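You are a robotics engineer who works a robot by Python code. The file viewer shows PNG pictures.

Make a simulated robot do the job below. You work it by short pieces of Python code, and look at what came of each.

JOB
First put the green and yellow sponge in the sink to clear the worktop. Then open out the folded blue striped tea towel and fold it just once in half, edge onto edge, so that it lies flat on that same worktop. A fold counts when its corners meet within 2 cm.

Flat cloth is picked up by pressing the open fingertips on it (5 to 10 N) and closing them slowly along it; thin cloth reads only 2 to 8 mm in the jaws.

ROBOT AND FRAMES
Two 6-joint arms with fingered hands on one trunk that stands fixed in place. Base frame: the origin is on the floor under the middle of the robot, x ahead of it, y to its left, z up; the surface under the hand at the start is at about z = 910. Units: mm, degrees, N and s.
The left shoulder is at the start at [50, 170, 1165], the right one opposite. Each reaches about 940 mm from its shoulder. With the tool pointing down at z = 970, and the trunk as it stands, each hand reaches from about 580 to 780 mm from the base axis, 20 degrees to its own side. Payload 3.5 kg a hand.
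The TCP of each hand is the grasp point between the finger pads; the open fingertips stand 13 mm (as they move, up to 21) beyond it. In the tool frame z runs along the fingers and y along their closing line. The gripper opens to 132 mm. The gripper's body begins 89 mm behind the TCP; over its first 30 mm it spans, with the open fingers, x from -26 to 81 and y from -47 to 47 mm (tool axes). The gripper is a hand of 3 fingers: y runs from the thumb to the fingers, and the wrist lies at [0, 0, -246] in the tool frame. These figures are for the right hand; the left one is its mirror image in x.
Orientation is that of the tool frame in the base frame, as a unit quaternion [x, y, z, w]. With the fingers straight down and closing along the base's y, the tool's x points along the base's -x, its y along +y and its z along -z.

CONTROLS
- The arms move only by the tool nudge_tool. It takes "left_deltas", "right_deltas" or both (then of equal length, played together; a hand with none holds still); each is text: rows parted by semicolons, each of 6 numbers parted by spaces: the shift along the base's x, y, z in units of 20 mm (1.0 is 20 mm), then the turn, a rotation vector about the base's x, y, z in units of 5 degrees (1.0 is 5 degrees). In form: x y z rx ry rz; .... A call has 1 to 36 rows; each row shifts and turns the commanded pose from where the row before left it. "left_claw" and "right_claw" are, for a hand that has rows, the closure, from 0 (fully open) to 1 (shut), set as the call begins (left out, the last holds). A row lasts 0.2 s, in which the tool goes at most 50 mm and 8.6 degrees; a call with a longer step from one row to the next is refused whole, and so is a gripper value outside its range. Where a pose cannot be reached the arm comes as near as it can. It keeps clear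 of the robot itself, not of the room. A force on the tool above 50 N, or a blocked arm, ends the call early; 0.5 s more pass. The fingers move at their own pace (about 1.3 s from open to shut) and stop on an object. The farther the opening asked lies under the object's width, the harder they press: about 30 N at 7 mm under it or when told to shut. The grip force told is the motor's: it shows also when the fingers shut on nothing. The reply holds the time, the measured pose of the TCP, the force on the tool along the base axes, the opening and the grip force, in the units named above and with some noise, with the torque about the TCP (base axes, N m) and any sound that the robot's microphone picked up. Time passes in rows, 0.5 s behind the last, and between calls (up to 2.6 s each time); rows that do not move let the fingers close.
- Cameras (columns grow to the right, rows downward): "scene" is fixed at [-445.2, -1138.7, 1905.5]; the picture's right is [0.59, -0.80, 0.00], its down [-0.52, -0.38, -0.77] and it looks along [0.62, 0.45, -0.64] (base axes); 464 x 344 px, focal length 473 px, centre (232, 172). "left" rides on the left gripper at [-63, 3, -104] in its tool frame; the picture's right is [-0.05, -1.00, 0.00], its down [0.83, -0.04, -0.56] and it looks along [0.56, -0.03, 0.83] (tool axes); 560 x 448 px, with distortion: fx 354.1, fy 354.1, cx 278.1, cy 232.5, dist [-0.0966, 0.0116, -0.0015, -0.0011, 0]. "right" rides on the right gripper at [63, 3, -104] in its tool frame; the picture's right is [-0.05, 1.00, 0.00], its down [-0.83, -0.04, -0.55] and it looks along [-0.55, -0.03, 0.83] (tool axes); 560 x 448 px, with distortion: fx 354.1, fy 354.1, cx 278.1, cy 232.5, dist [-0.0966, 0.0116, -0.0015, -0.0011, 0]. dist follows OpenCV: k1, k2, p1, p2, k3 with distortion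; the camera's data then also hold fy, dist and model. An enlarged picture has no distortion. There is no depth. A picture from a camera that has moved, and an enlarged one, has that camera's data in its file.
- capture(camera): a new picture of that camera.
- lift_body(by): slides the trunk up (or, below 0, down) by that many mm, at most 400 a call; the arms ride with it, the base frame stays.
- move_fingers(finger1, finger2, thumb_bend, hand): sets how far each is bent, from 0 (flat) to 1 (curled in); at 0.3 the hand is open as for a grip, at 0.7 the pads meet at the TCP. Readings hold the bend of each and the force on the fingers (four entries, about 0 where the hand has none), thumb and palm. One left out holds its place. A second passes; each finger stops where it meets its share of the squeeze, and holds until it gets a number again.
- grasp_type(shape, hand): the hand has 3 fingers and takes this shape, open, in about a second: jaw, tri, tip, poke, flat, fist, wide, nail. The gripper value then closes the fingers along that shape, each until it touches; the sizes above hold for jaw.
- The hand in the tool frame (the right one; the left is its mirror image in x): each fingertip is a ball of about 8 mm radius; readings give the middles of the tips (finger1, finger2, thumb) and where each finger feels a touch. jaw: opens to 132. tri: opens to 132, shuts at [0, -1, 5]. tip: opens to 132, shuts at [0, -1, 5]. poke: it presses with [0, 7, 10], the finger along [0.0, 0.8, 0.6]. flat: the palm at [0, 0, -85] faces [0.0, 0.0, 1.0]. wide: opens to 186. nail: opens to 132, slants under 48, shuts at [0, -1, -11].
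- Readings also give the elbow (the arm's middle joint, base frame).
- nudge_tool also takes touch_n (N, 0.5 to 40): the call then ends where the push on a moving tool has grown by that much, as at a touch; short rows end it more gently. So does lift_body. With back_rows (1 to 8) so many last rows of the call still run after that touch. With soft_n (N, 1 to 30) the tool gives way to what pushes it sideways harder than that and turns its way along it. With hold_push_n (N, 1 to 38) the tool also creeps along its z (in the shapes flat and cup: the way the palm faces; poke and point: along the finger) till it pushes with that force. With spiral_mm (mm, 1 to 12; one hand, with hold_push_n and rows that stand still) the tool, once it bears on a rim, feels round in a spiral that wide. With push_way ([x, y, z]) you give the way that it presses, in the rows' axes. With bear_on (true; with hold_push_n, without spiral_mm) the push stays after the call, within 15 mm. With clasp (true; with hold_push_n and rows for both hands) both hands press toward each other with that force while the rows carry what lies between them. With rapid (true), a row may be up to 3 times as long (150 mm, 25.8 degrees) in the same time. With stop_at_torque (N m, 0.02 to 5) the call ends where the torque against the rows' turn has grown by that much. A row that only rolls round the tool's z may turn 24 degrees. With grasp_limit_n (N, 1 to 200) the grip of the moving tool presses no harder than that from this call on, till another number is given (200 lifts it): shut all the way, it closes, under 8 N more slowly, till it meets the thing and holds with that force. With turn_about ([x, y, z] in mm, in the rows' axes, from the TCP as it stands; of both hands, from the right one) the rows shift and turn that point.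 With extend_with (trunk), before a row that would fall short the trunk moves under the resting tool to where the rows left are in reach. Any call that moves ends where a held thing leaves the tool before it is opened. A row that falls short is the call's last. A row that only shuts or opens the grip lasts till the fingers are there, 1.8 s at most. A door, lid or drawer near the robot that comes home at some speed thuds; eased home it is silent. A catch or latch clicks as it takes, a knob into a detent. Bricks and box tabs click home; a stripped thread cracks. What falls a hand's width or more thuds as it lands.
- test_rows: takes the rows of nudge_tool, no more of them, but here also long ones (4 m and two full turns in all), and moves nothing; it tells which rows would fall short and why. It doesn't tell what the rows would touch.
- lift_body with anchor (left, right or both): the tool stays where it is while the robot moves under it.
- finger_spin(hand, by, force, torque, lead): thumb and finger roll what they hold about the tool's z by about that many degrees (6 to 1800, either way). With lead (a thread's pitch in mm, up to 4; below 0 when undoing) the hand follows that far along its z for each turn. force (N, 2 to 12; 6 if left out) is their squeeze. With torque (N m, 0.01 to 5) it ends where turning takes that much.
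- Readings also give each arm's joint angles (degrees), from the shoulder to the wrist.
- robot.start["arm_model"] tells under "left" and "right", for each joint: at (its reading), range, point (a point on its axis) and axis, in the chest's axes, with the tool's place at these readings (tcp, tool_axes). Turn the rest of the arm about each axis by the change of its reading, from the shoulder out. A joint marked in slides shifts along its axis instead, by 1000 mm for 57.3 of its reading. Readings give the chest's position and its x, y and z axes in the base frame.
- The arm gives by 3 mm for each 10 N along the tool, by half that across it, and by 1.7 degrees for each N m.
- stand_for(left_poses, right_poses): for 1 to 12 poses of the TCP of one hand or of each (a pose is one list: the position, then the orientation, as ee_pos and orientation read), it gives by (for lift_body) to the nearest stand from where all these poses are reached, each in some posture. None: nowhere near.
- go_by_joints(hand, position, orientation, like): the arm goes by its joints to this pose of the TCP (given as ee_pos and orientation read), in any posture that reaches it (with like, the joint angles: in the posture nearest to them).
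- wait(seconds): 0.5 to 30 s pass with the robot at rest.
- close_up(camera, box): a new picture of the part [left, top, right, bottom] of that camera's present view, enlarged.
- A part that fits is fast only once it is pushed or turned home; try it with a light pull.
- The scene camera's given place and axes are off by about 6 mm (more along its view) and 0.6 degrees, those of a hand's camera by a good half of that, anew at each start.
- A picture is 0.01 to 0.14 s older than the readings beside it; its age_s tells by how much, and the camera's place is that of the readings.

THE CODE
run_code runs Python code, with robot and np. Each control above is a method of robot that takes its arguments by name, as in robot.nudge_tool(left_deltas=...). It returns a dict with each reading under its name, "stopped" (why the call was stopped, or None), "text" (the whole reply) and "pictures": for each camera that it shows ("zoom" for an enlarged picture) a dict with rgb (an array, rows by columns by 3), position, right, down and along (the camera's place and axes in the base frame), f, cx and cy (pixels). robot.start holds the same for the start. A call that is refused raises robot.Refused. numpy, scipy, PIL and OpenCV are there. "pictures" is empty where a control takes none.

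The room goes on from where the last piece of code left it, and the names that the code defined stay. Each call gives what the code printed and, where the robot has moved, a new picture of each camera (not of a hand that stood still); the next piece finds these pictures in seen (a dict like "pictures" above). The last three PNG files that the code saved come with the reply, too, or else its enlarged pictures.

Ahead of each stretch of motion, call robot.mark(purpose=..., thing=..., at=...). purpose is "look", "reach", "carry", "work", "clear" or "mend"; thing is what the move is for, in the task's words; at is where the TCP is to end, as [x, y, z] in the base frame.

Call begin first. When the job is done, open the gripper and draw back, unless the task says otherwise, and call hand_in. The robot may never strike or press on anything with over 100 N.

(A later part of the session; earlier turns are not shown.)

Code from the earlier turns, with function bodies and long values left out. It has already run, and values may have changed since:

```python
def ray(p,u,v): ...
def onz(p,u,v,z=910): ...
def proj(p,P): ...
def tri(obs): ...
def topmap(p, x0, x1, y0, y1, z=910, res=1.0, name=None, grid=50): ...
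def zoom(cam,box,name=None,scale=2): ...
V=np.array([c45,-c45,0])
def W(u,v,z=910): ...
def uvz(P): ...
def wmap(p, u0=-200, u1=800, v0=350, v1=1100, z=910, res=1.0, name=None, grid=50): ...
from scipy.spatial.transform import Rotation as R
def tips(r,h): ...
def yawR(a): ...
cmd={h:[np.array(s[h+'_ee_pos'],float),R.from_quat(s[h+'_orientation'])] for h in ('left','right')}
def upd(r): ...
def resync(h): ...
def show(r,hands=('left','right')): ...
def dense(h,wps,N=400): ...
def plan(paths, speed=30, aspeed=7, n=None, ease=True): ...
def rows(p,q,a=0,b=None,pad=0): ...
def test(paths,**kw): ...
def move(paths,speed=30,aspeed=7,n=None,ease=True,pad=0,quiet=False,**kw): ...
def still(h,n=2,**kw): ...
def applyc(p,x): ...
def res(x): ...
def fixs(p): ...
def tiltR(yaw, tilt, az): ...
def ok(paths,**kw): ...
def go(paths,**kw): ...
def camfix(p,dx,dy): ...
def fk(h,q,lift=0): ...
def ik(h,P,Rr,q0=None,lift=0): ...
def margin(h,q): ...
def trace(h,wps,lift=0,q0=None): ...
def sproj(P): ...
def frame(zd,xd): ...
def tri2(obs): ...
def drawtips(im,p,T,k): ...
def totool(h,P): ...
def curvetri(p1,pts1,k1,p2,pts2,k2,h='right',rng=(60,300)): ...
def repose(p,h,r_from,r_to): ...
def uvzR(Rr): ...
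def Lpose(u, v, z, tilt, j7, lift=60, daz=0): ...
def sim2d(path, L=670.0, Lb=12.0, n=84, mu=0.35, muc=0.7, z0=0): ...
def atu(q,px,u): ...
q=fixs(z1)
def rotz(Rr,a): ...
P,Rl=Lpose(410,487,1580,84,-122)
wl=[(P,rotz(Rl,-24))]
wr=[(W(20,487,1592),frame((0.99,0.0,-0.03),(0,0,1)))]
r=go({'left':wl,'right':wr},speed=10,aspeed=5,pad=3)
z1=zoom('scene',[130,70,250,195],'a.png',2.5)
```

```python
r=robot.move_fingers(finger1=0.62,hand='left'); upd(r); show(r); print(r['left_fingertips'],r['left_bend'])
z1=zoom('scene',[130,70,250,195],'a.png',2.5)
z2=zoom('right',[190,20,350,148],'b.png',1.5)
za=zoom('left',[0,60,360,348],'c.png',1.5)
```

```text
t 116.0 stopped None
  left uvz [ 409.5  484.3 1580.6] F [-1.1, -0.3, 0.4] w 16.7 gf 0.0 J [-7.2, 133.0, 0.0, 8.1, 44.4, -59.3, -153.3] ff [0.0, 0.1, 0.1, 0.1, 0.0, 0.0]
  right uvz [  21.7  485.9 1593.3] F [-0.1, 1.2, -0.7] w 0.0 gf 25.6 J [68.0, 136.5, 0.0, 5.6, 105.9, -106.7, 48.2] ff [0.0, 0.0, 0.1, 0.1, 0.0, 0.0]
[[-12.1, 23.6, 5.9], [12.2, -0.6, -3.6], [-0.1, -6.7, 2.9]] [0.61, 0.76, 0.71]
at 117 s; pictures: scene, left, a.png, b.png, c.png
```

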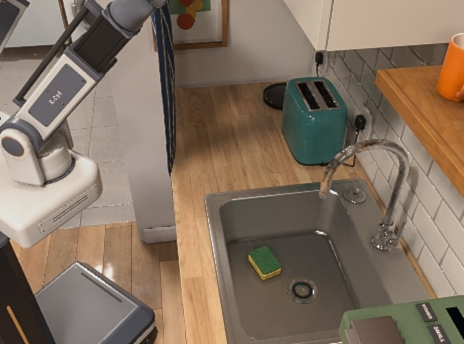

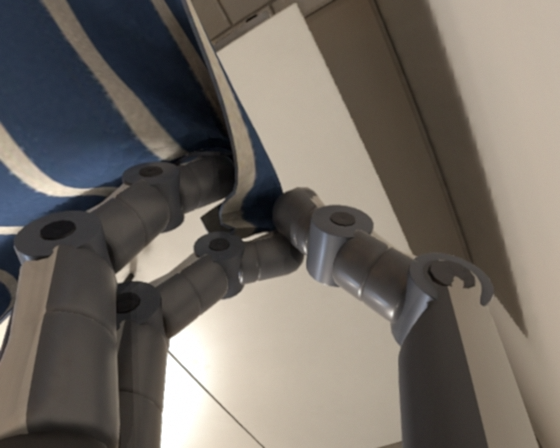

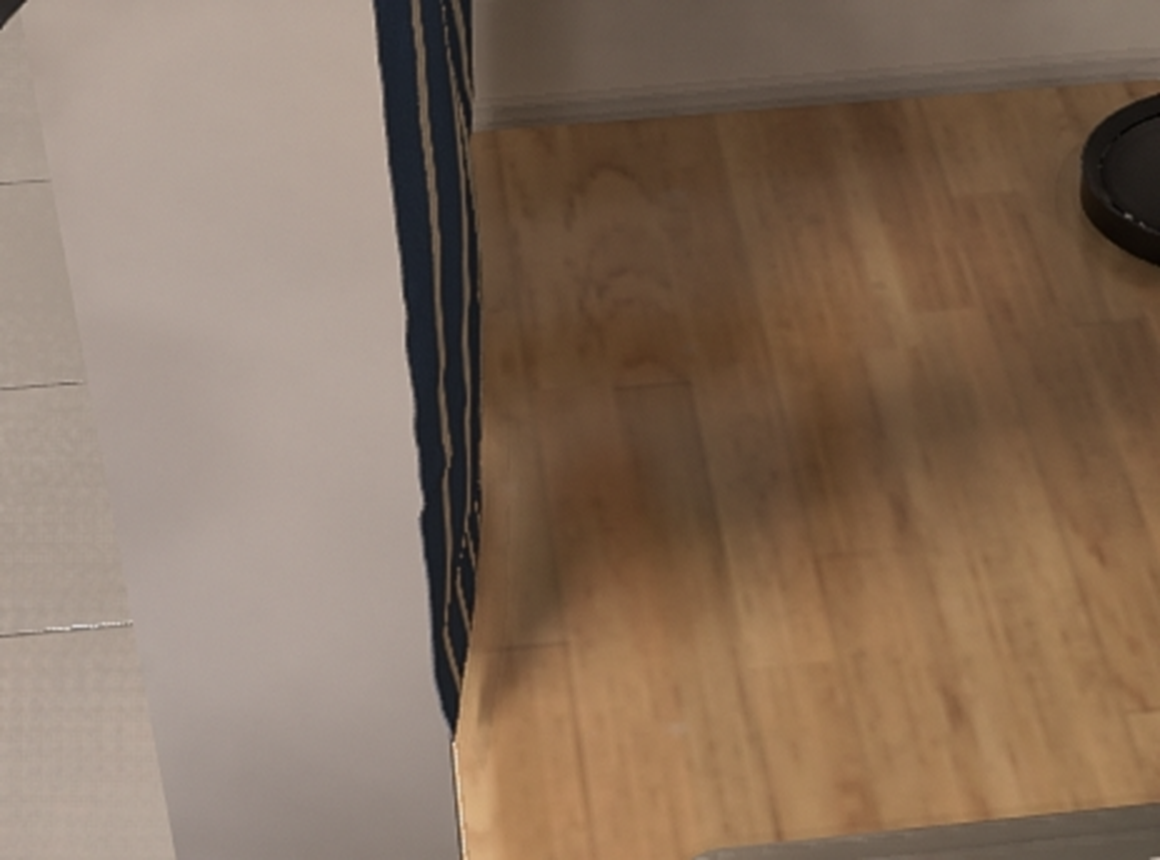

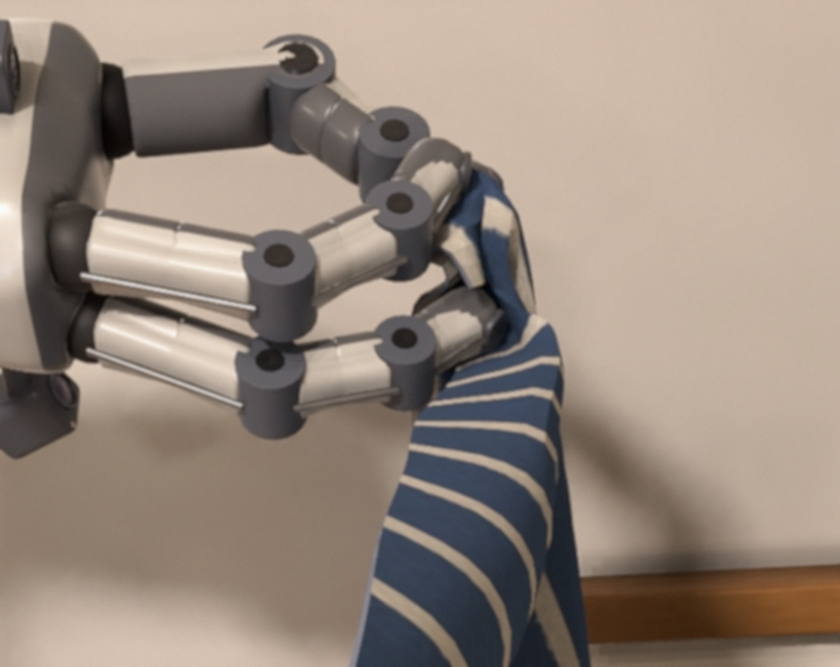

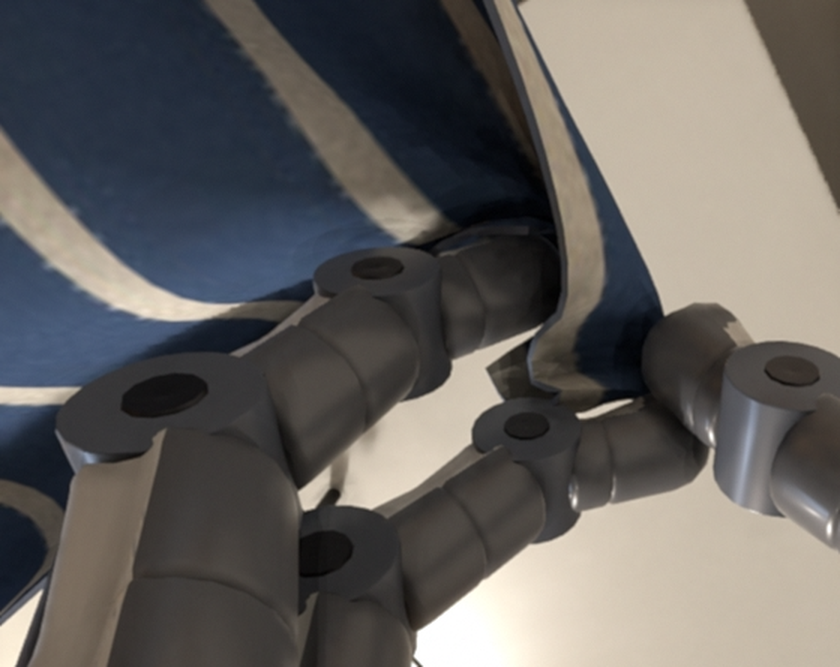

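```python
robot.mark(purpose='work',thing='blue striped tea towel (fold it in half)',at=W(8,805,1250).tolist())
def Lp(u,v,z,tilt,j7,dyaw=0):
    P,Rl=Lpose(u,v,z,tilt,j7); return P,rotz(Rl,dyaw)
wl=[Lp(410,497,1560,82,-125,-21),Lp(410,560,1496,76,-134,-16),Lp(410,640,1416,70,-145,-10)]
wr=[(W(9,497,1572),frame((0.99,0.02,-0.06),(0,0,1))),(W(8,560,1508),frame((0.95,0.17,-0.2),(0,0,1))),(W(8,640,1428),frame((0.83,0.36,-0.4),(0.3,0,1)))]
trace('left',wl,60);trace('right',wr,60)
r=go({'left':wl,'right':wr},speed=18,aspeed=5,pad=3)
print([l for l in r['text'].split('\n') if 'mean' in l], r['left_fingertips'])
z1=zoom('scene',[130,70,290,195],'a.png',2.5)
```

```text
left [ 410.  497. 1560.] tz [ 0.04  0.99 -0.14] q [  -9.  132.    8.   40.  -58. -154.] margin 6.5
left [ 410.  560. 1496.] tz [ 0.09  0.97 -0.24] q [ -15.  125.    9.   29.  -54. -158.] margin 12.8
left [ 410.  640. 1416.] tz [ 0.15  0.93 -0.34] q [ -21.  117.   11.   18.  -49. -162.] margin 10.1
right [   9.  497. 1572.] tz [ 1.    0.02 -0.06] q [  69.  134.    6.  104. -109.   46.] margin 3.6
right [   8.  560. 1508.] tz [ 0.96  0.17 -0.2 ] q [  67.  130.    5.   88. -106.   39.] margin 7.6
right [   8.  640. 1428.] tz [ 0.84  0.36 -0.4 ] q [ 61. 126.   5.  66. -98.  30.] margin 11.7
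t 120.7 stopped None
  left uvz [ 406.3  639.4 1415.9] F [-4.8, -3.8, 0.3] w 19.7 gf 0.1 J [-21.6, 117.1, 0.0, 10.6, 17.9, -48.7, -161.8] ff [0.0, 0.0, 0.1, 0.1, 0.1, 0.0]
  right uvz [  11.5  639.  1427.3] F [4.6, 4.2, -1.9] w 0.0 gf 25.9 J [60.7, 126.7, 0.0, 5.1, 66.5, -98.3, 29.9] ff [0.1, 0.0, 0.0, 0.0, 0.0, 0.0]
['left_mean force: [-4.01, -4.34, 0.69]', 'right_mean force: [4.41, 4.45, -1.14]'] [[-11.4, 25.3, 6.6], [12.2, -0.6, -3.6], [-0.1, -6.7, 2.9]]
at 121 s; pictures: scene, right, left, a.png
```

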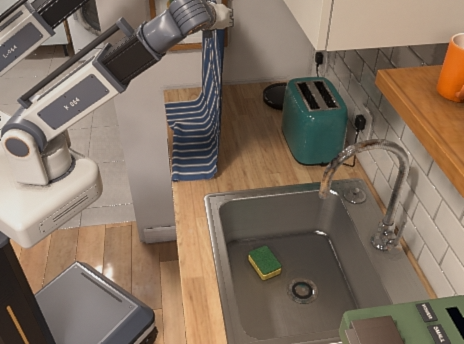

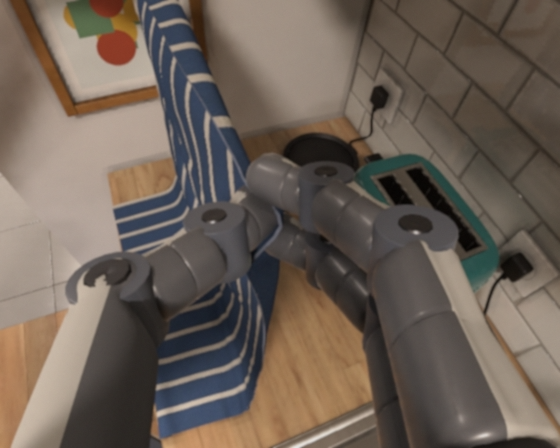

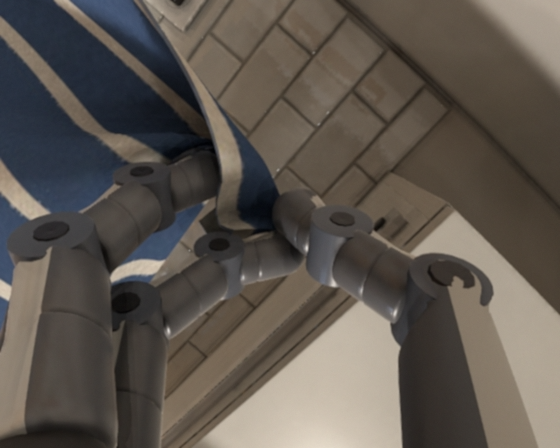

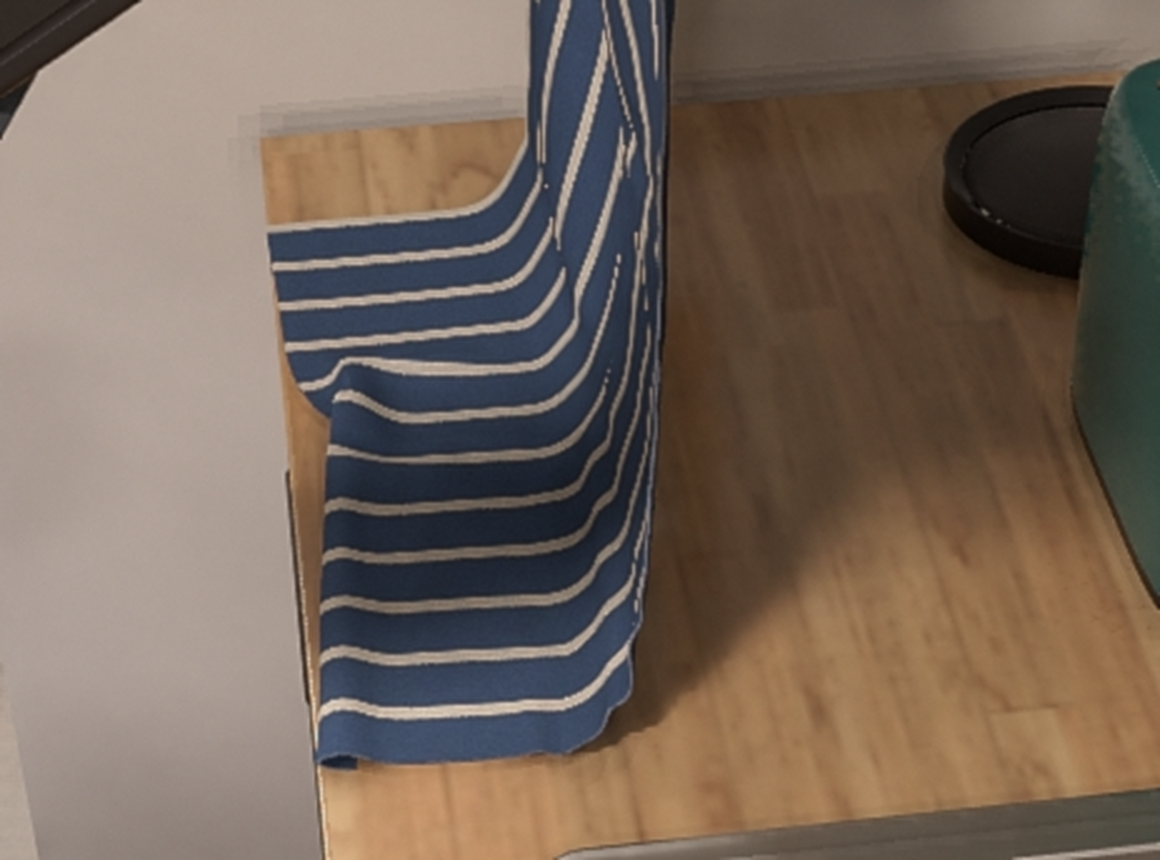

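```python
q=fixs(z1)
for nm,a,zz in [('R flap tip',(356,768),914),('R nose',(317,762),919),('mid nose',(330,452),922),('L corner',(268,232),913),('L mid',(288,365),913),('R lift',(570,753),914),('L lift',(470,208),914)]: print(nm,uvz(onz(q,a[0]/2.5,a[1]/2.5,zz)).round(0))
za=zoom('scene',[160,160,200,190],'a.png',2)
zb=zoom('scene',[155,95,205,150],'b.png',2)
zc3=zoom('left',[0,60,360,348],'c.png',1.5)
for vt,dz in ((812,0),(812,50),(812,100),(812,160)):
  for Lb in (10,14):
    ve=515; L=660; ht=L+10-(vt-ve)
    path=[(0,ve,L-1),(0.5,ve+50,L-42),(2.4,vt,ht),(2.4+0.1+dz/130,vt,ht-dz),(3.2+dz/130,700,min(190,ht-dz-60))]
    sn=sim2d(path,L=L,Lb=Lb)
    print(vt,dz,Lb,'edge',sn[-1][-1,0].round(0),'fold',[X[:,0].max().round(0) for X in sn[1:]])
```

```text
R flap tip [ 10. 495. 914.]
R nose [ 11. 478. 919.]
mid nose [244. 498. 922.]
L corner [472. 477. 913.]
L mid [339. 481. 913.]
R lift [  5. 592. 914.]
L lift [478. 591. 914.]
812 0 10 edge 489.0 fold [np.float64(812.0), np.float64(815.0), np.float64(835.0)]
812 0 14 edge 515.0 fold [np.float64(812.0), np.float64(812.0), np.float64(826.0)]
812 50 10 edge 490.0 fold [np.float64(812.0), np.float64(830.0), np.float64(845.0)]
812 50 14 edge 515.0 fold [np.float64(812.0), np.float64(812.0), np.float64(833.0)]
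812 100 10 edge 490.0 fold [np.float64(812.0), np.float64(864.0), np.float64(851.0)]
812 100 14 edge 515.0 fold [np.float64(812.0), np.float64(852.0), np.float64(833.0)]
812 160 10 edge 490.0 fold [np.float64(812.0), np.float64(867.0), np.float64(867.0)]
812 160 14 edge 515.0 fold [np.float64(812.0), np.float64(880.0), np.float64(858.0)]
at 122 s; pictures: a.png, b.png, c.png
```

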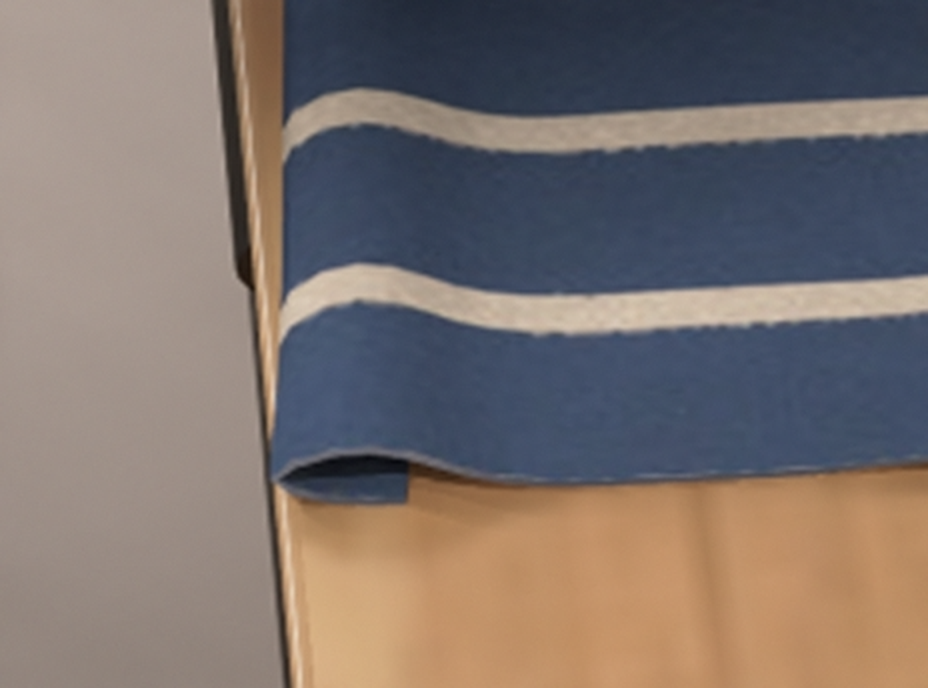

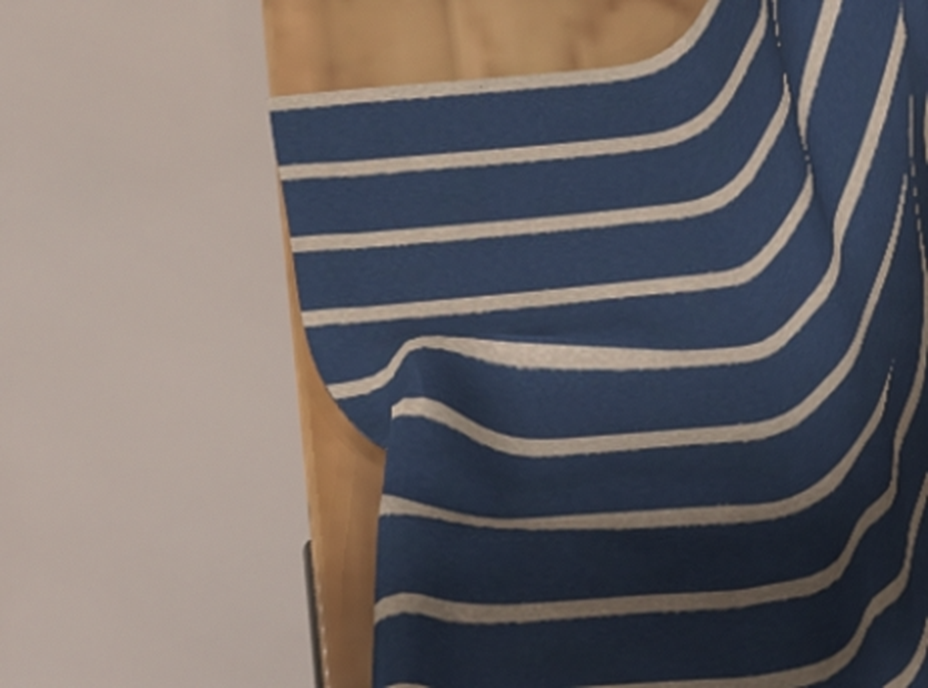

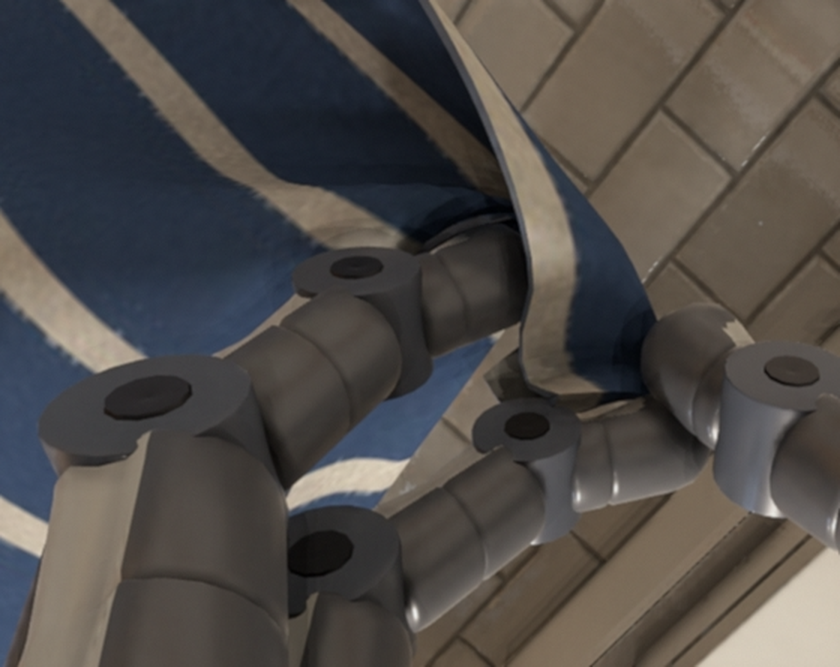

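```python
robot.mark(purpose='mend',thing='rolled-under edge of the blue striped tea towel',at=W(13,682,1480).tolist())
wl=[Lp(405,680,1456,74,-145,-10)]
wr=[(W(13,682,1480),frame((0.86,0.36,-0.33),(0.3,0,1)))]
trace('left',wl,60);trace('right',wr,60)
r=go({'left':wl,'right':wr},speed=10,aspeed=5,pad=3)
print([l for l in r['text'].split('\n') if 'mean' in l], r['left_fingertips'])
z1=zoom('scene',[130,70,290,195],'a.png',2.5)
```

```text
left [ 405.  680. 1456.] tz [ 0.13  0.95 -0.28] q [ -23.  118.   13.   19.  -46. -163.] margin 9.4
right [  13.  682. 1480.] tz [ 0.87  0.36 -0.33] q [ 60. 127.   8.  70. -96.  31.] margin 11.3
t 124.2 stopped None
  left uvz [ 403.   679.3 1457.4] F [-1.4, -1.4, 0.7] w 17.3 gf 0.1 J [-22.9, 117.8, 0.0, 12.8, 19.0, -45.7, -162.3] ff [0.1, 0.0, 0.0, 0.0, 0.0, 0.1]
  right uvz [  15.7  682.4 1480. ] F [2.8, 2.4, 0.0] w 0.0 gf 25.0 J [59.6, 127.0, 0.0, 8.2, 69.7, -95.5, 31.0] ff [0.0, 0.0, 0.0, 0.0, 0.2, 0.0]
['left_mean force: [-2.06, -2.17, 0.61]', 'right_mean force: [2.13, 2.23, -0.91]'] [[-11.9, 24.4, 6.5], [12.2, -0.6, -3.6], [-0.1, -6.7, 2.9]]
at 125 s; pictures: scene, right, left, a.png
```

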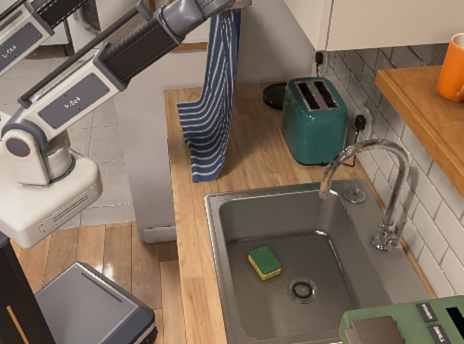

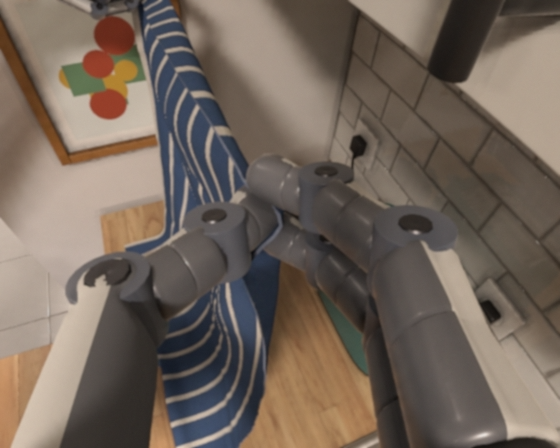

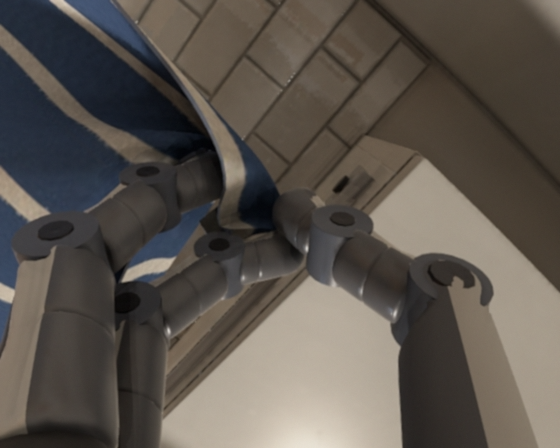

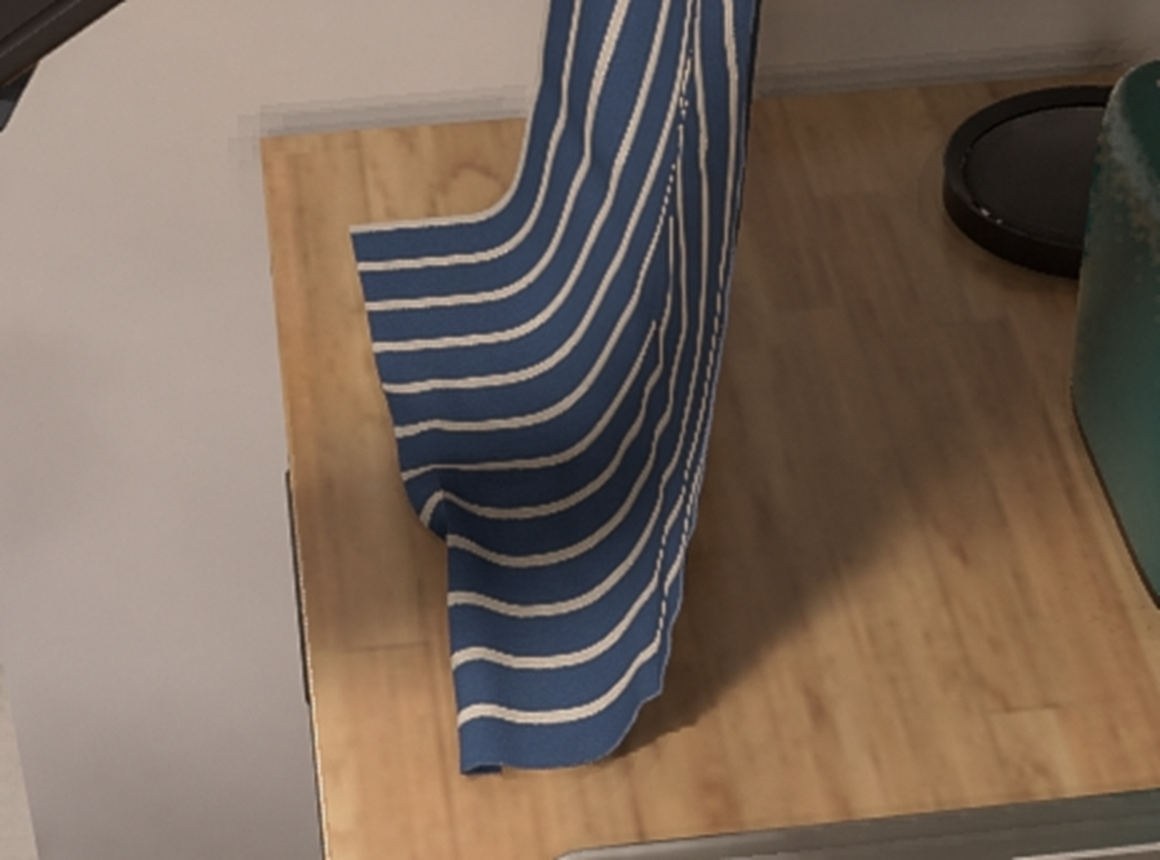

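```python
wl=[Lp(404,610,1545,82,-145,-10),Lp(404,540,1605,90,-145,-10),Lp(404,470,1602,96,-145,-10),Lp(404,445,1575,96,-145,-10),Lp(404,445,1538,92,-145,-10)]
wr=[(W(16,610,1568),frame((0.96,0.2,-0.1),(0,0,1))),(W(16,540,1628),frame((0.99,0.06,0.1),(0,0,1))),(W(16,470,1625),frame((0.96,-0.03,0.26),(0,0,1))),(W(16,445,1598),frame((0.95,-0.12,0.26),(0,0,1))),(W(16,445,1561),frame((0.96,-0.14,0.2),(0,0,1)))]
trace('left',wl,60);trace('right',wr,60)
print(ok({'left':wl,'right':wr},speed=16,aspeed=5))
```

```text
left [ 404.  610. 1545.] tz [ 0.17  0.98 -0.14] q [ -21.  125.   11.   21.  -46. -162.] margin 10.0
left [ 404.  540. 1605.] tz [0.2  0.98 0.  ] q [ -18.  131.    9.   23.  -44. -162.] margin 6.7
left [ 404.  470. 1602.] tz [0.24 0.96 0.1 ] q [ -14.  134.    5.   26.  -40. -164.] margin 4.4
left [ 404.  445. 1575.] tz [0.26 0.96 0.1 ] q [ -13.  133.    3.   27.  -40. -164.] margin 4.9
left [ 404.  445. 1538.] tz [0.26 0.96 0.03] q [ -13.  131.    2.   26.  -42. -164.] margin 6.6
right [  16.  610. 1568.] tz [ 0.97  0.2  -0.1 ] q [ 64. 131.   8.  90. -99.  40.] margin 7.4
right [  16.  540. 1628.] tz [0.99 0.06 0.1 ] q [ 66. 134.   7. 107. -99.  46.] margin 4.4
right [  16.  470. 1625.] tz [ 0.96 -0.03  0.26] q [ 68. 134.   4. 118. -96.  49.] margin 4.2
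right [  16.  445. 1598.] tz [ 0.96 -0.12  0.26] q [  68.  132.    3.  122. -101.   49.] margin 6.4
right [  16.  445. 1561.] tz [ 0.97 -0.14  0.2 ] q [  68.  129.    2.  120. -106.   47.] margin 9.0
True
at 125 s; pictures: scene
```

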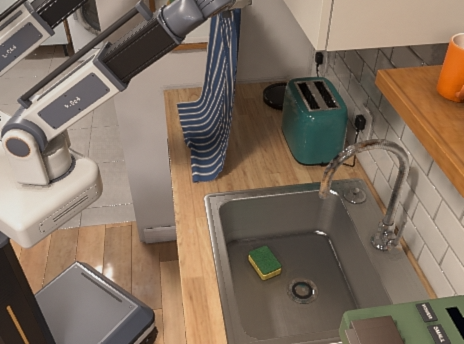

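```python
robot.mark(purpose='mend',thing='rolled-under edge of the blue striped tea towel',at=W(16,445,1561).tolist())
r=go({'left':wl,'right':wr},speed=16,aspeed=5,pad=3)
print([l for l in r['text'].split('\n') if 'mean' in l], r['left_fingertips'])
z1=zoom('scene',[110,70,270,215],'a.png',2.5)
```

```text
t 130.5 stopped None
  left uvz [ 401.2  443.1 1540.5] F [-4.9, -4.9, 0.0] w 17.5 gf 0.1 J [-12.9, 131.7, 0.0, 2.2, 25.7, -42.1, -163.7] ff [0.0, 0.0, 0.1, 0.0, 0.0, 0.0]
  right uvz [  19.8  443.6 1561.9] F [3.1, 3.0, -1.6] w 0.0 gf 25.1 J [67.5, 129.5, 0.0, 1.9, 119.4, -105.1, 46.4] ff [0.0, 0.1, 0.1, 0.0, 0.1, 0.0]
['left_mean force: [-4.79, -4.14, 0.58]', 'right_mean force: [3.8, 3.82, -1.36]'] [[-11.9, 24.4, 6.5], [12.2, -0.6, -3.6], [-0.1, -6.7, 2.9]]
at 131 s; pictures: scene, right, left, a.png
```

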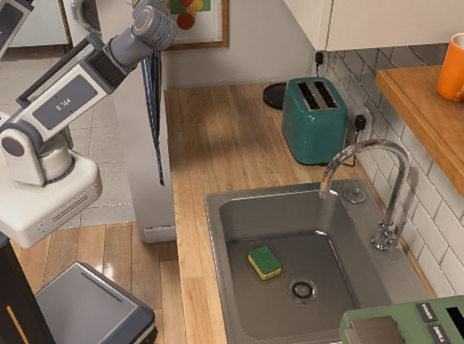

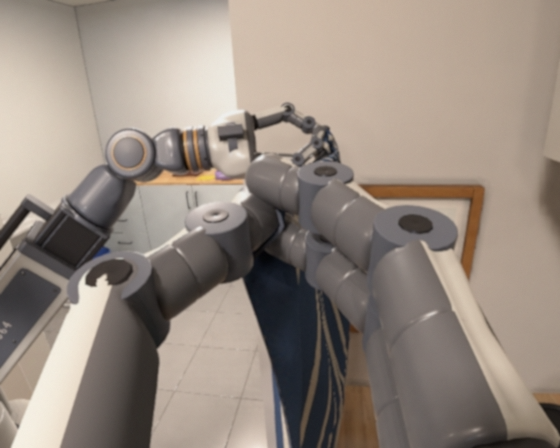

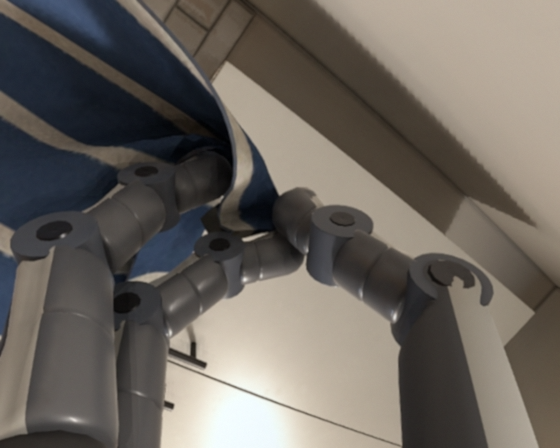

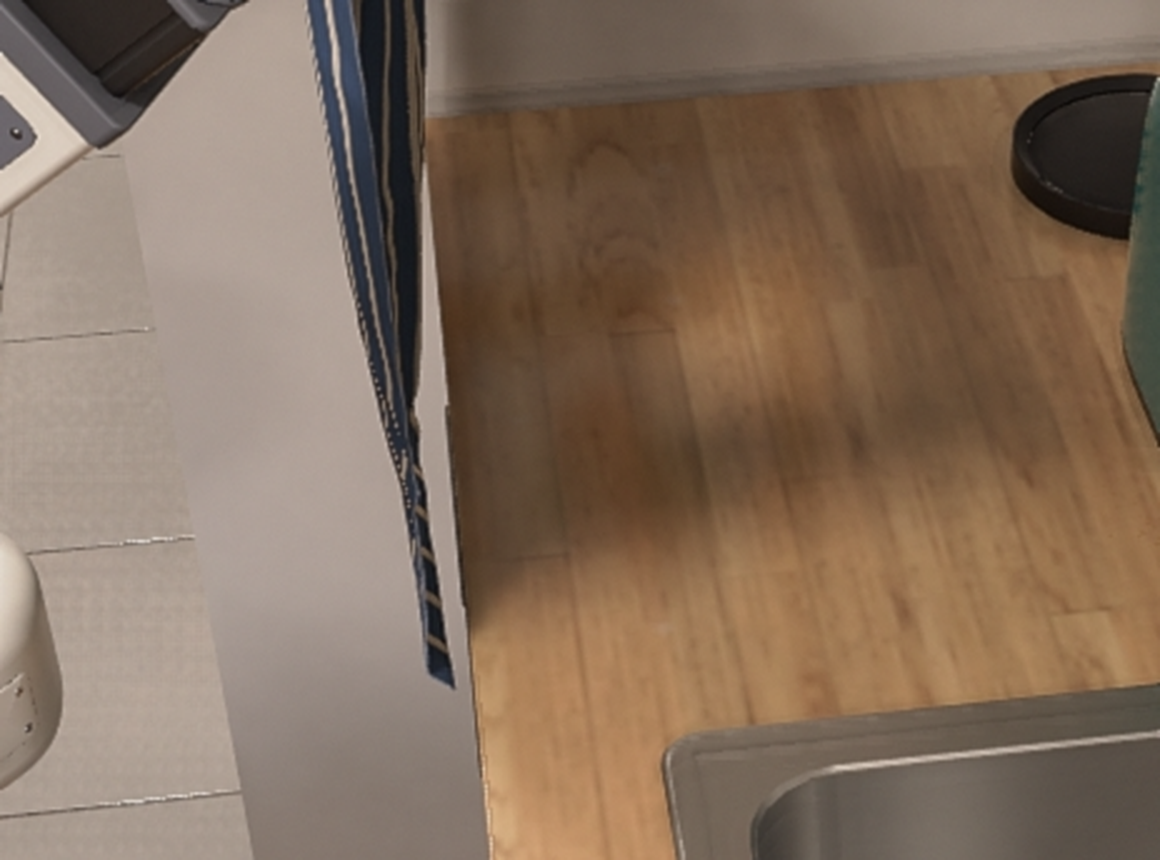

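```python
z2=zoom('right',[200,90,360,218],'b.png',2)
za=zoom('left',[60,90,340,314],'c.png',2)
z1=zoom('scene',[100,0,200,75],'a.png',2.5)
```

```text
at 132 s; pictures: b.png, c.png, a.png
```

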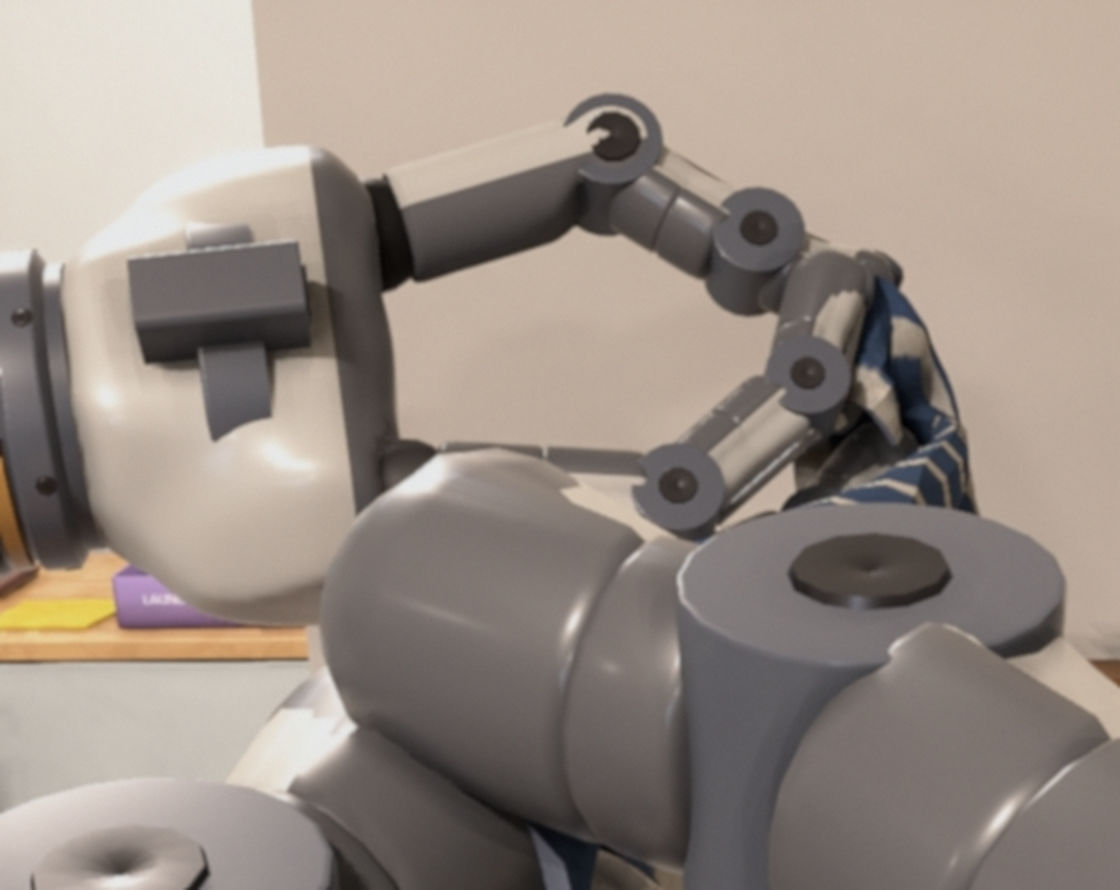

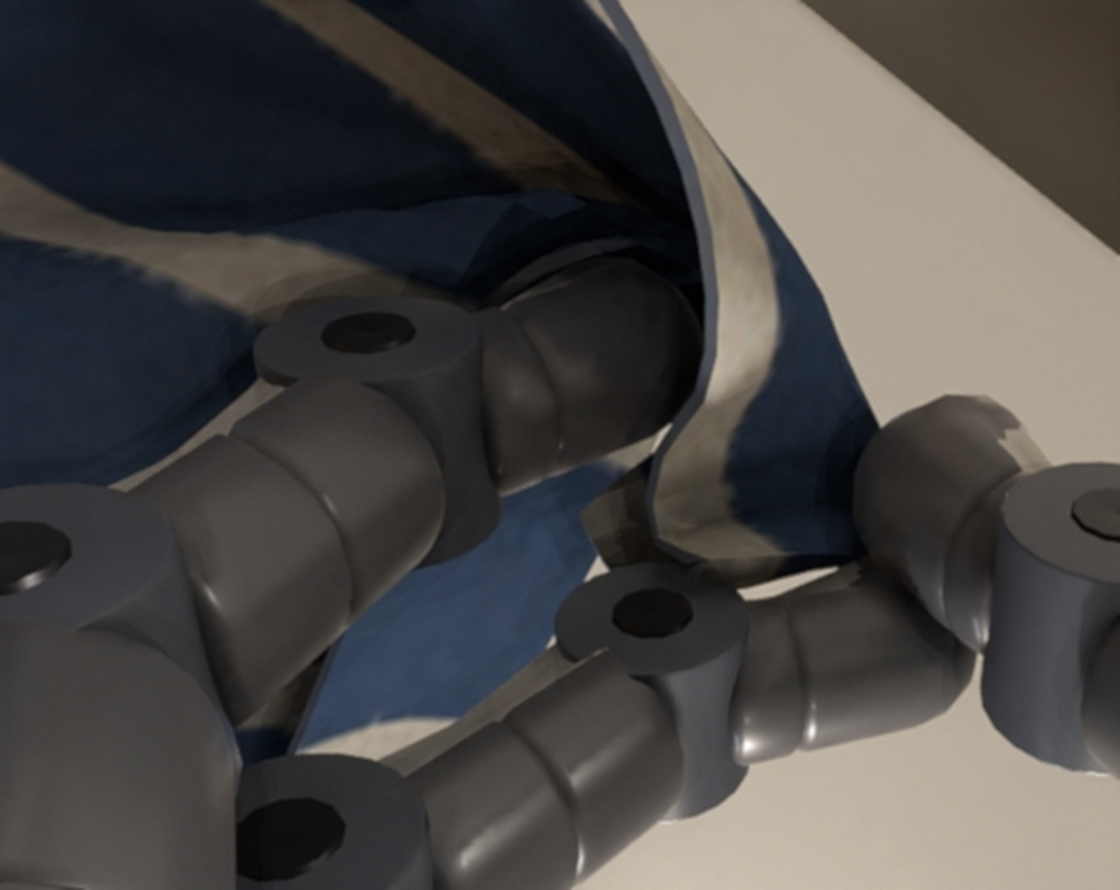

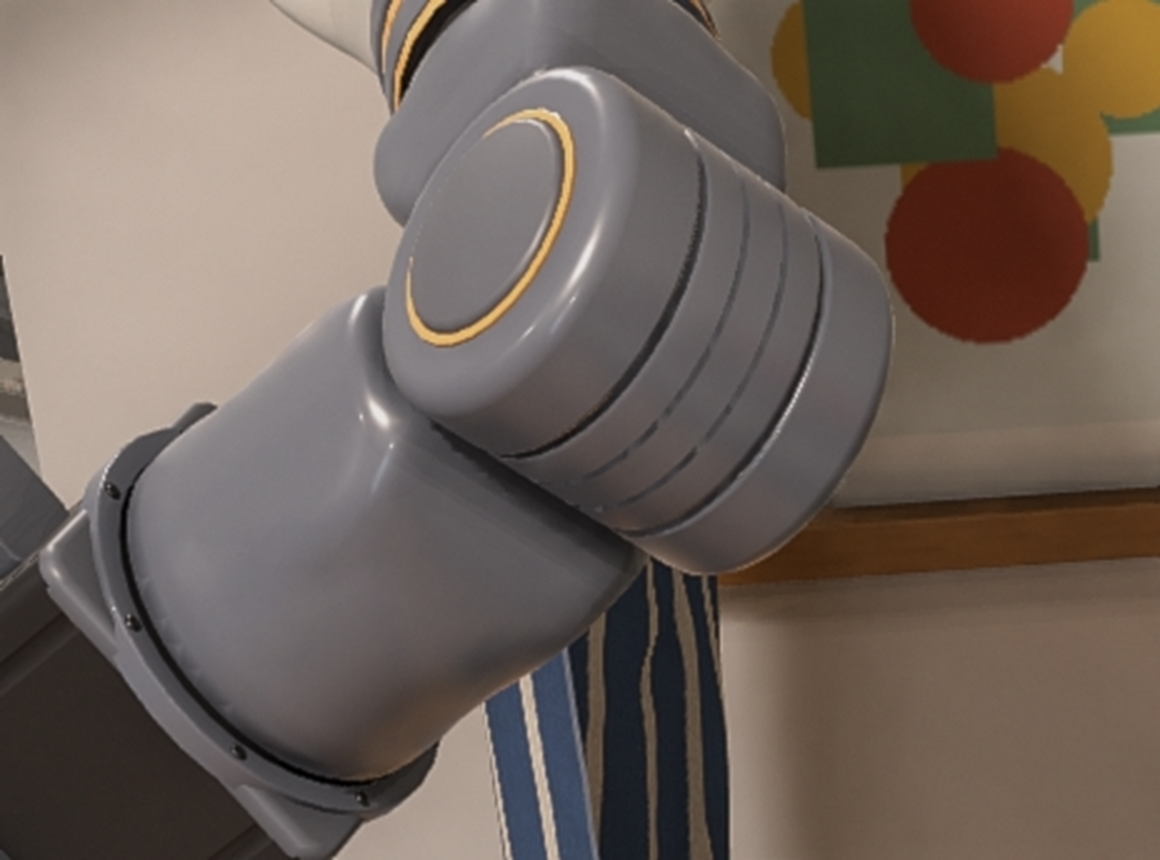

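```python
robot.mark(purpose='work',thing='blue striped tea towel (fold it in half)',at=W(15,810,1240).tolist())
wl=[Lp(396,500,1536,86,-145,-12),Lp(394,570,1510,78,-145,-12),Lp(394,642,1459,68,-145,-12)]
wr=[(W(16,500,1559),frame((0.99,0.0,0.05),(0,0,1))),(W(14,570,1533),frame((0.96,0.18,-0.14),(0,0,1))),(W(14,642,1482),frame((0.87,0.33,-0.33),(0.3,0,1)))]
trace('left',wl,60);trace('right',wr,60)
r=go({'left':wl,'right':wr},speed=14,aspeed=5,pad=3)
print([l for l in r['text'].split('\n') if 'mean' in l], r['left_fingertips'])
z1=zoom('scene',[130,70,290,195],'a.png',2.5)
```

```text
left [ 396.  500. 1536.] tz [ 0.18  0.98 -0.07] q [ -15.  130.    5.   27.  -47. -165.] margin 6.6
left [ 394.  570. 1510.] tz [ 0.14  0.97 -0.21] q [ -19.  126.    9.   23.  -51. -164.] margin 8.0
left [ 394.  642. 1459.] tz [ 0.1   0.92 -0.37] q [ -22.  121.   12.   19.  -55. -163.] margin 9.3
right [  16.  500. 1559.] tz [ 1.   -0.    0.05] q [  68.  131.    4.  108. -105.   44.] margin 7.4
right [  14.  570. 1533.] tz [ 0.97  0.18 -0.14] q [  66.  131.    6.   90. -103.   40.] margin 7.1
right [  14.  642. 1482.] tz [ 0.88  0.33 -0.33] q [ 61. 129.   7.  72. -99.  32.] margin 9.2
t 136.7 stopped None
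  left uvz [ 393.5  640.9 1460. ] F [-0.5, -0.9, -0.2] w 15.7 gf 0.0 J [-21.9, 121.2, 0.0, 12.2, 18.6, -55.5, -162.5] ff [0.0, 0.0, 0.1, 0.1, 0.1, 0.0]
  right uvz [  16.1  642.9 1483.6] F [-1.7, 1.1, 0.7] w 0.0 gf 25.1 J [61.1, 129.1, 0.0, 7.0, 72.0, -98.9, 32.3] ff [0.0, 0.1, 0.1, 0.0, 0.0, 0.0]
['left_mean force: [0.21, -0.34, -0.5]', 'right_mean force: [-0.76, 0.38, 0.96]'] [[-12.1, 21.8, 4.4], [12.2, -0.6, -3.6], [-0.1, -6.7, 2.9]]
at 138 s; pictures: scene, right, left, a.png
```

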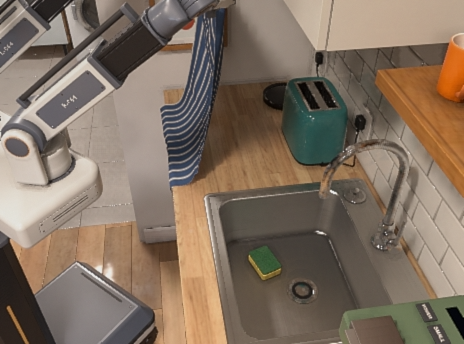

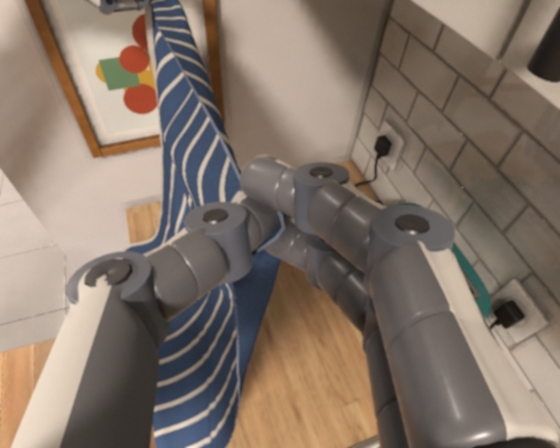

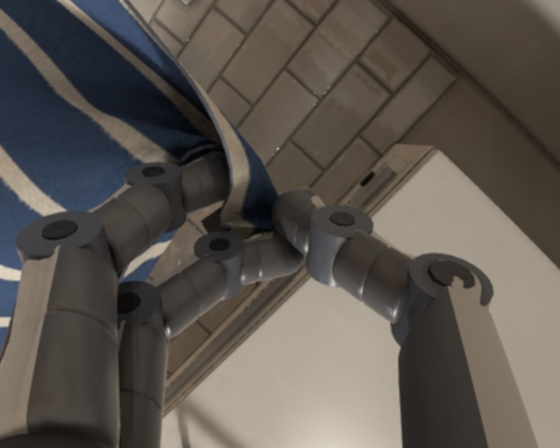

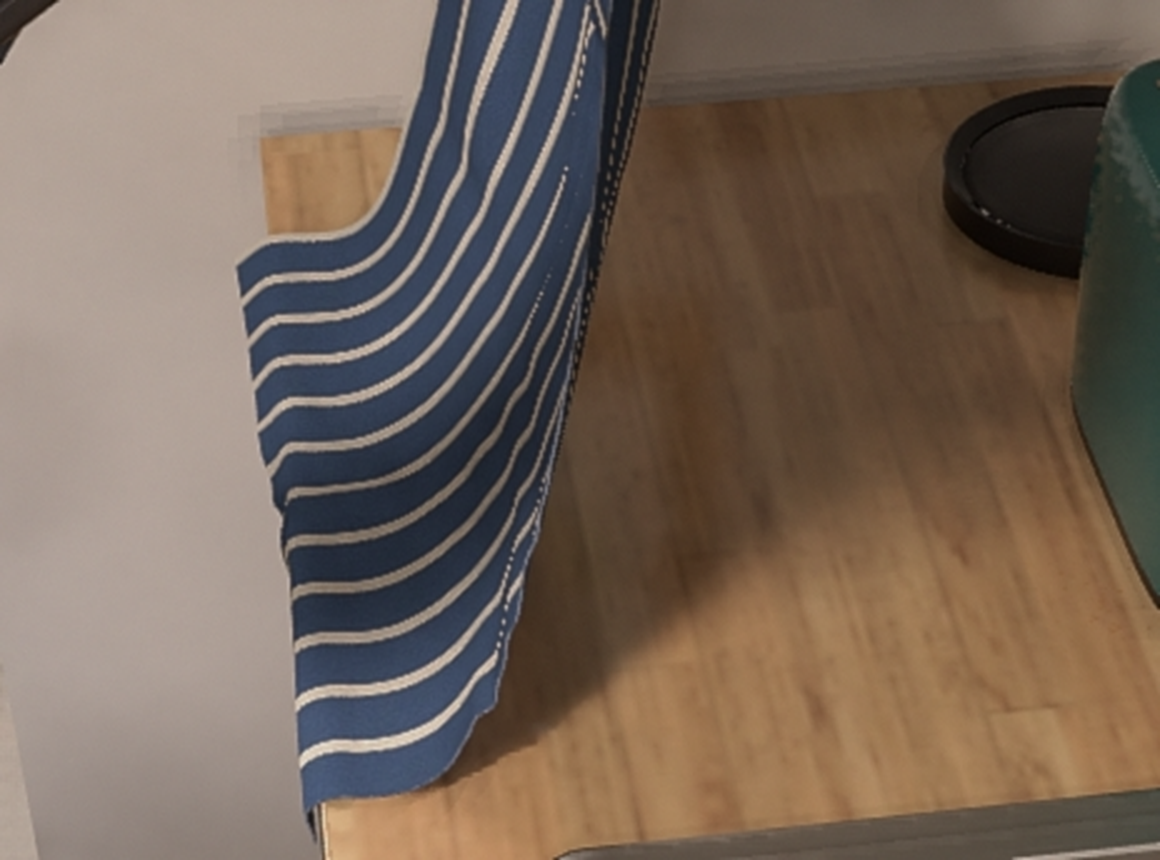

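```python
r=go({'left':[(cmd['left'][0]+V*15,None)],'right':[(cmd['right'][0]+V*16,None)]},speed=5,pad=4)
print([l for l in r['text'].split('\n') if 'mean' in l], r['left_fingertips'])
z1=zoom('scene',[130,70,290,195],'a.png',2.5)
```

```text
t 140.4 stopped None
  left uvz [ 392.8  655.8 1459.3] F [0.1, -0.3, -0.7] w 15.7 gf 0.1 J [-22.6, 120.6, 0.0, 12.8, 18.1, -54.7, -162.1] ff [0.1, 0.1, 0.1, 0.0, 0.1, 0.0]
  right uvz [  17.   657.9 1482.5] F [0.1, -0.4, -1.4] w 0.0 gf 24.4 J [60.5, 128.1, 0.0, 7.6, 71.5, -98.2, 31.5] ff [0.0, 0.1, 0.1, 0.0, 0.0, 0.0]
['left_mean force: [-0.27, -0.33, -0.35]', 'right_mean force: [0.23, 0.39, -0.3]'] [[-12.1, 21.8, 4.4], [12.2, -0.6, -3.6], [-0.1, -6.7, 2.9]]
at 141 s; pictures: scene, right, left, a.png
```

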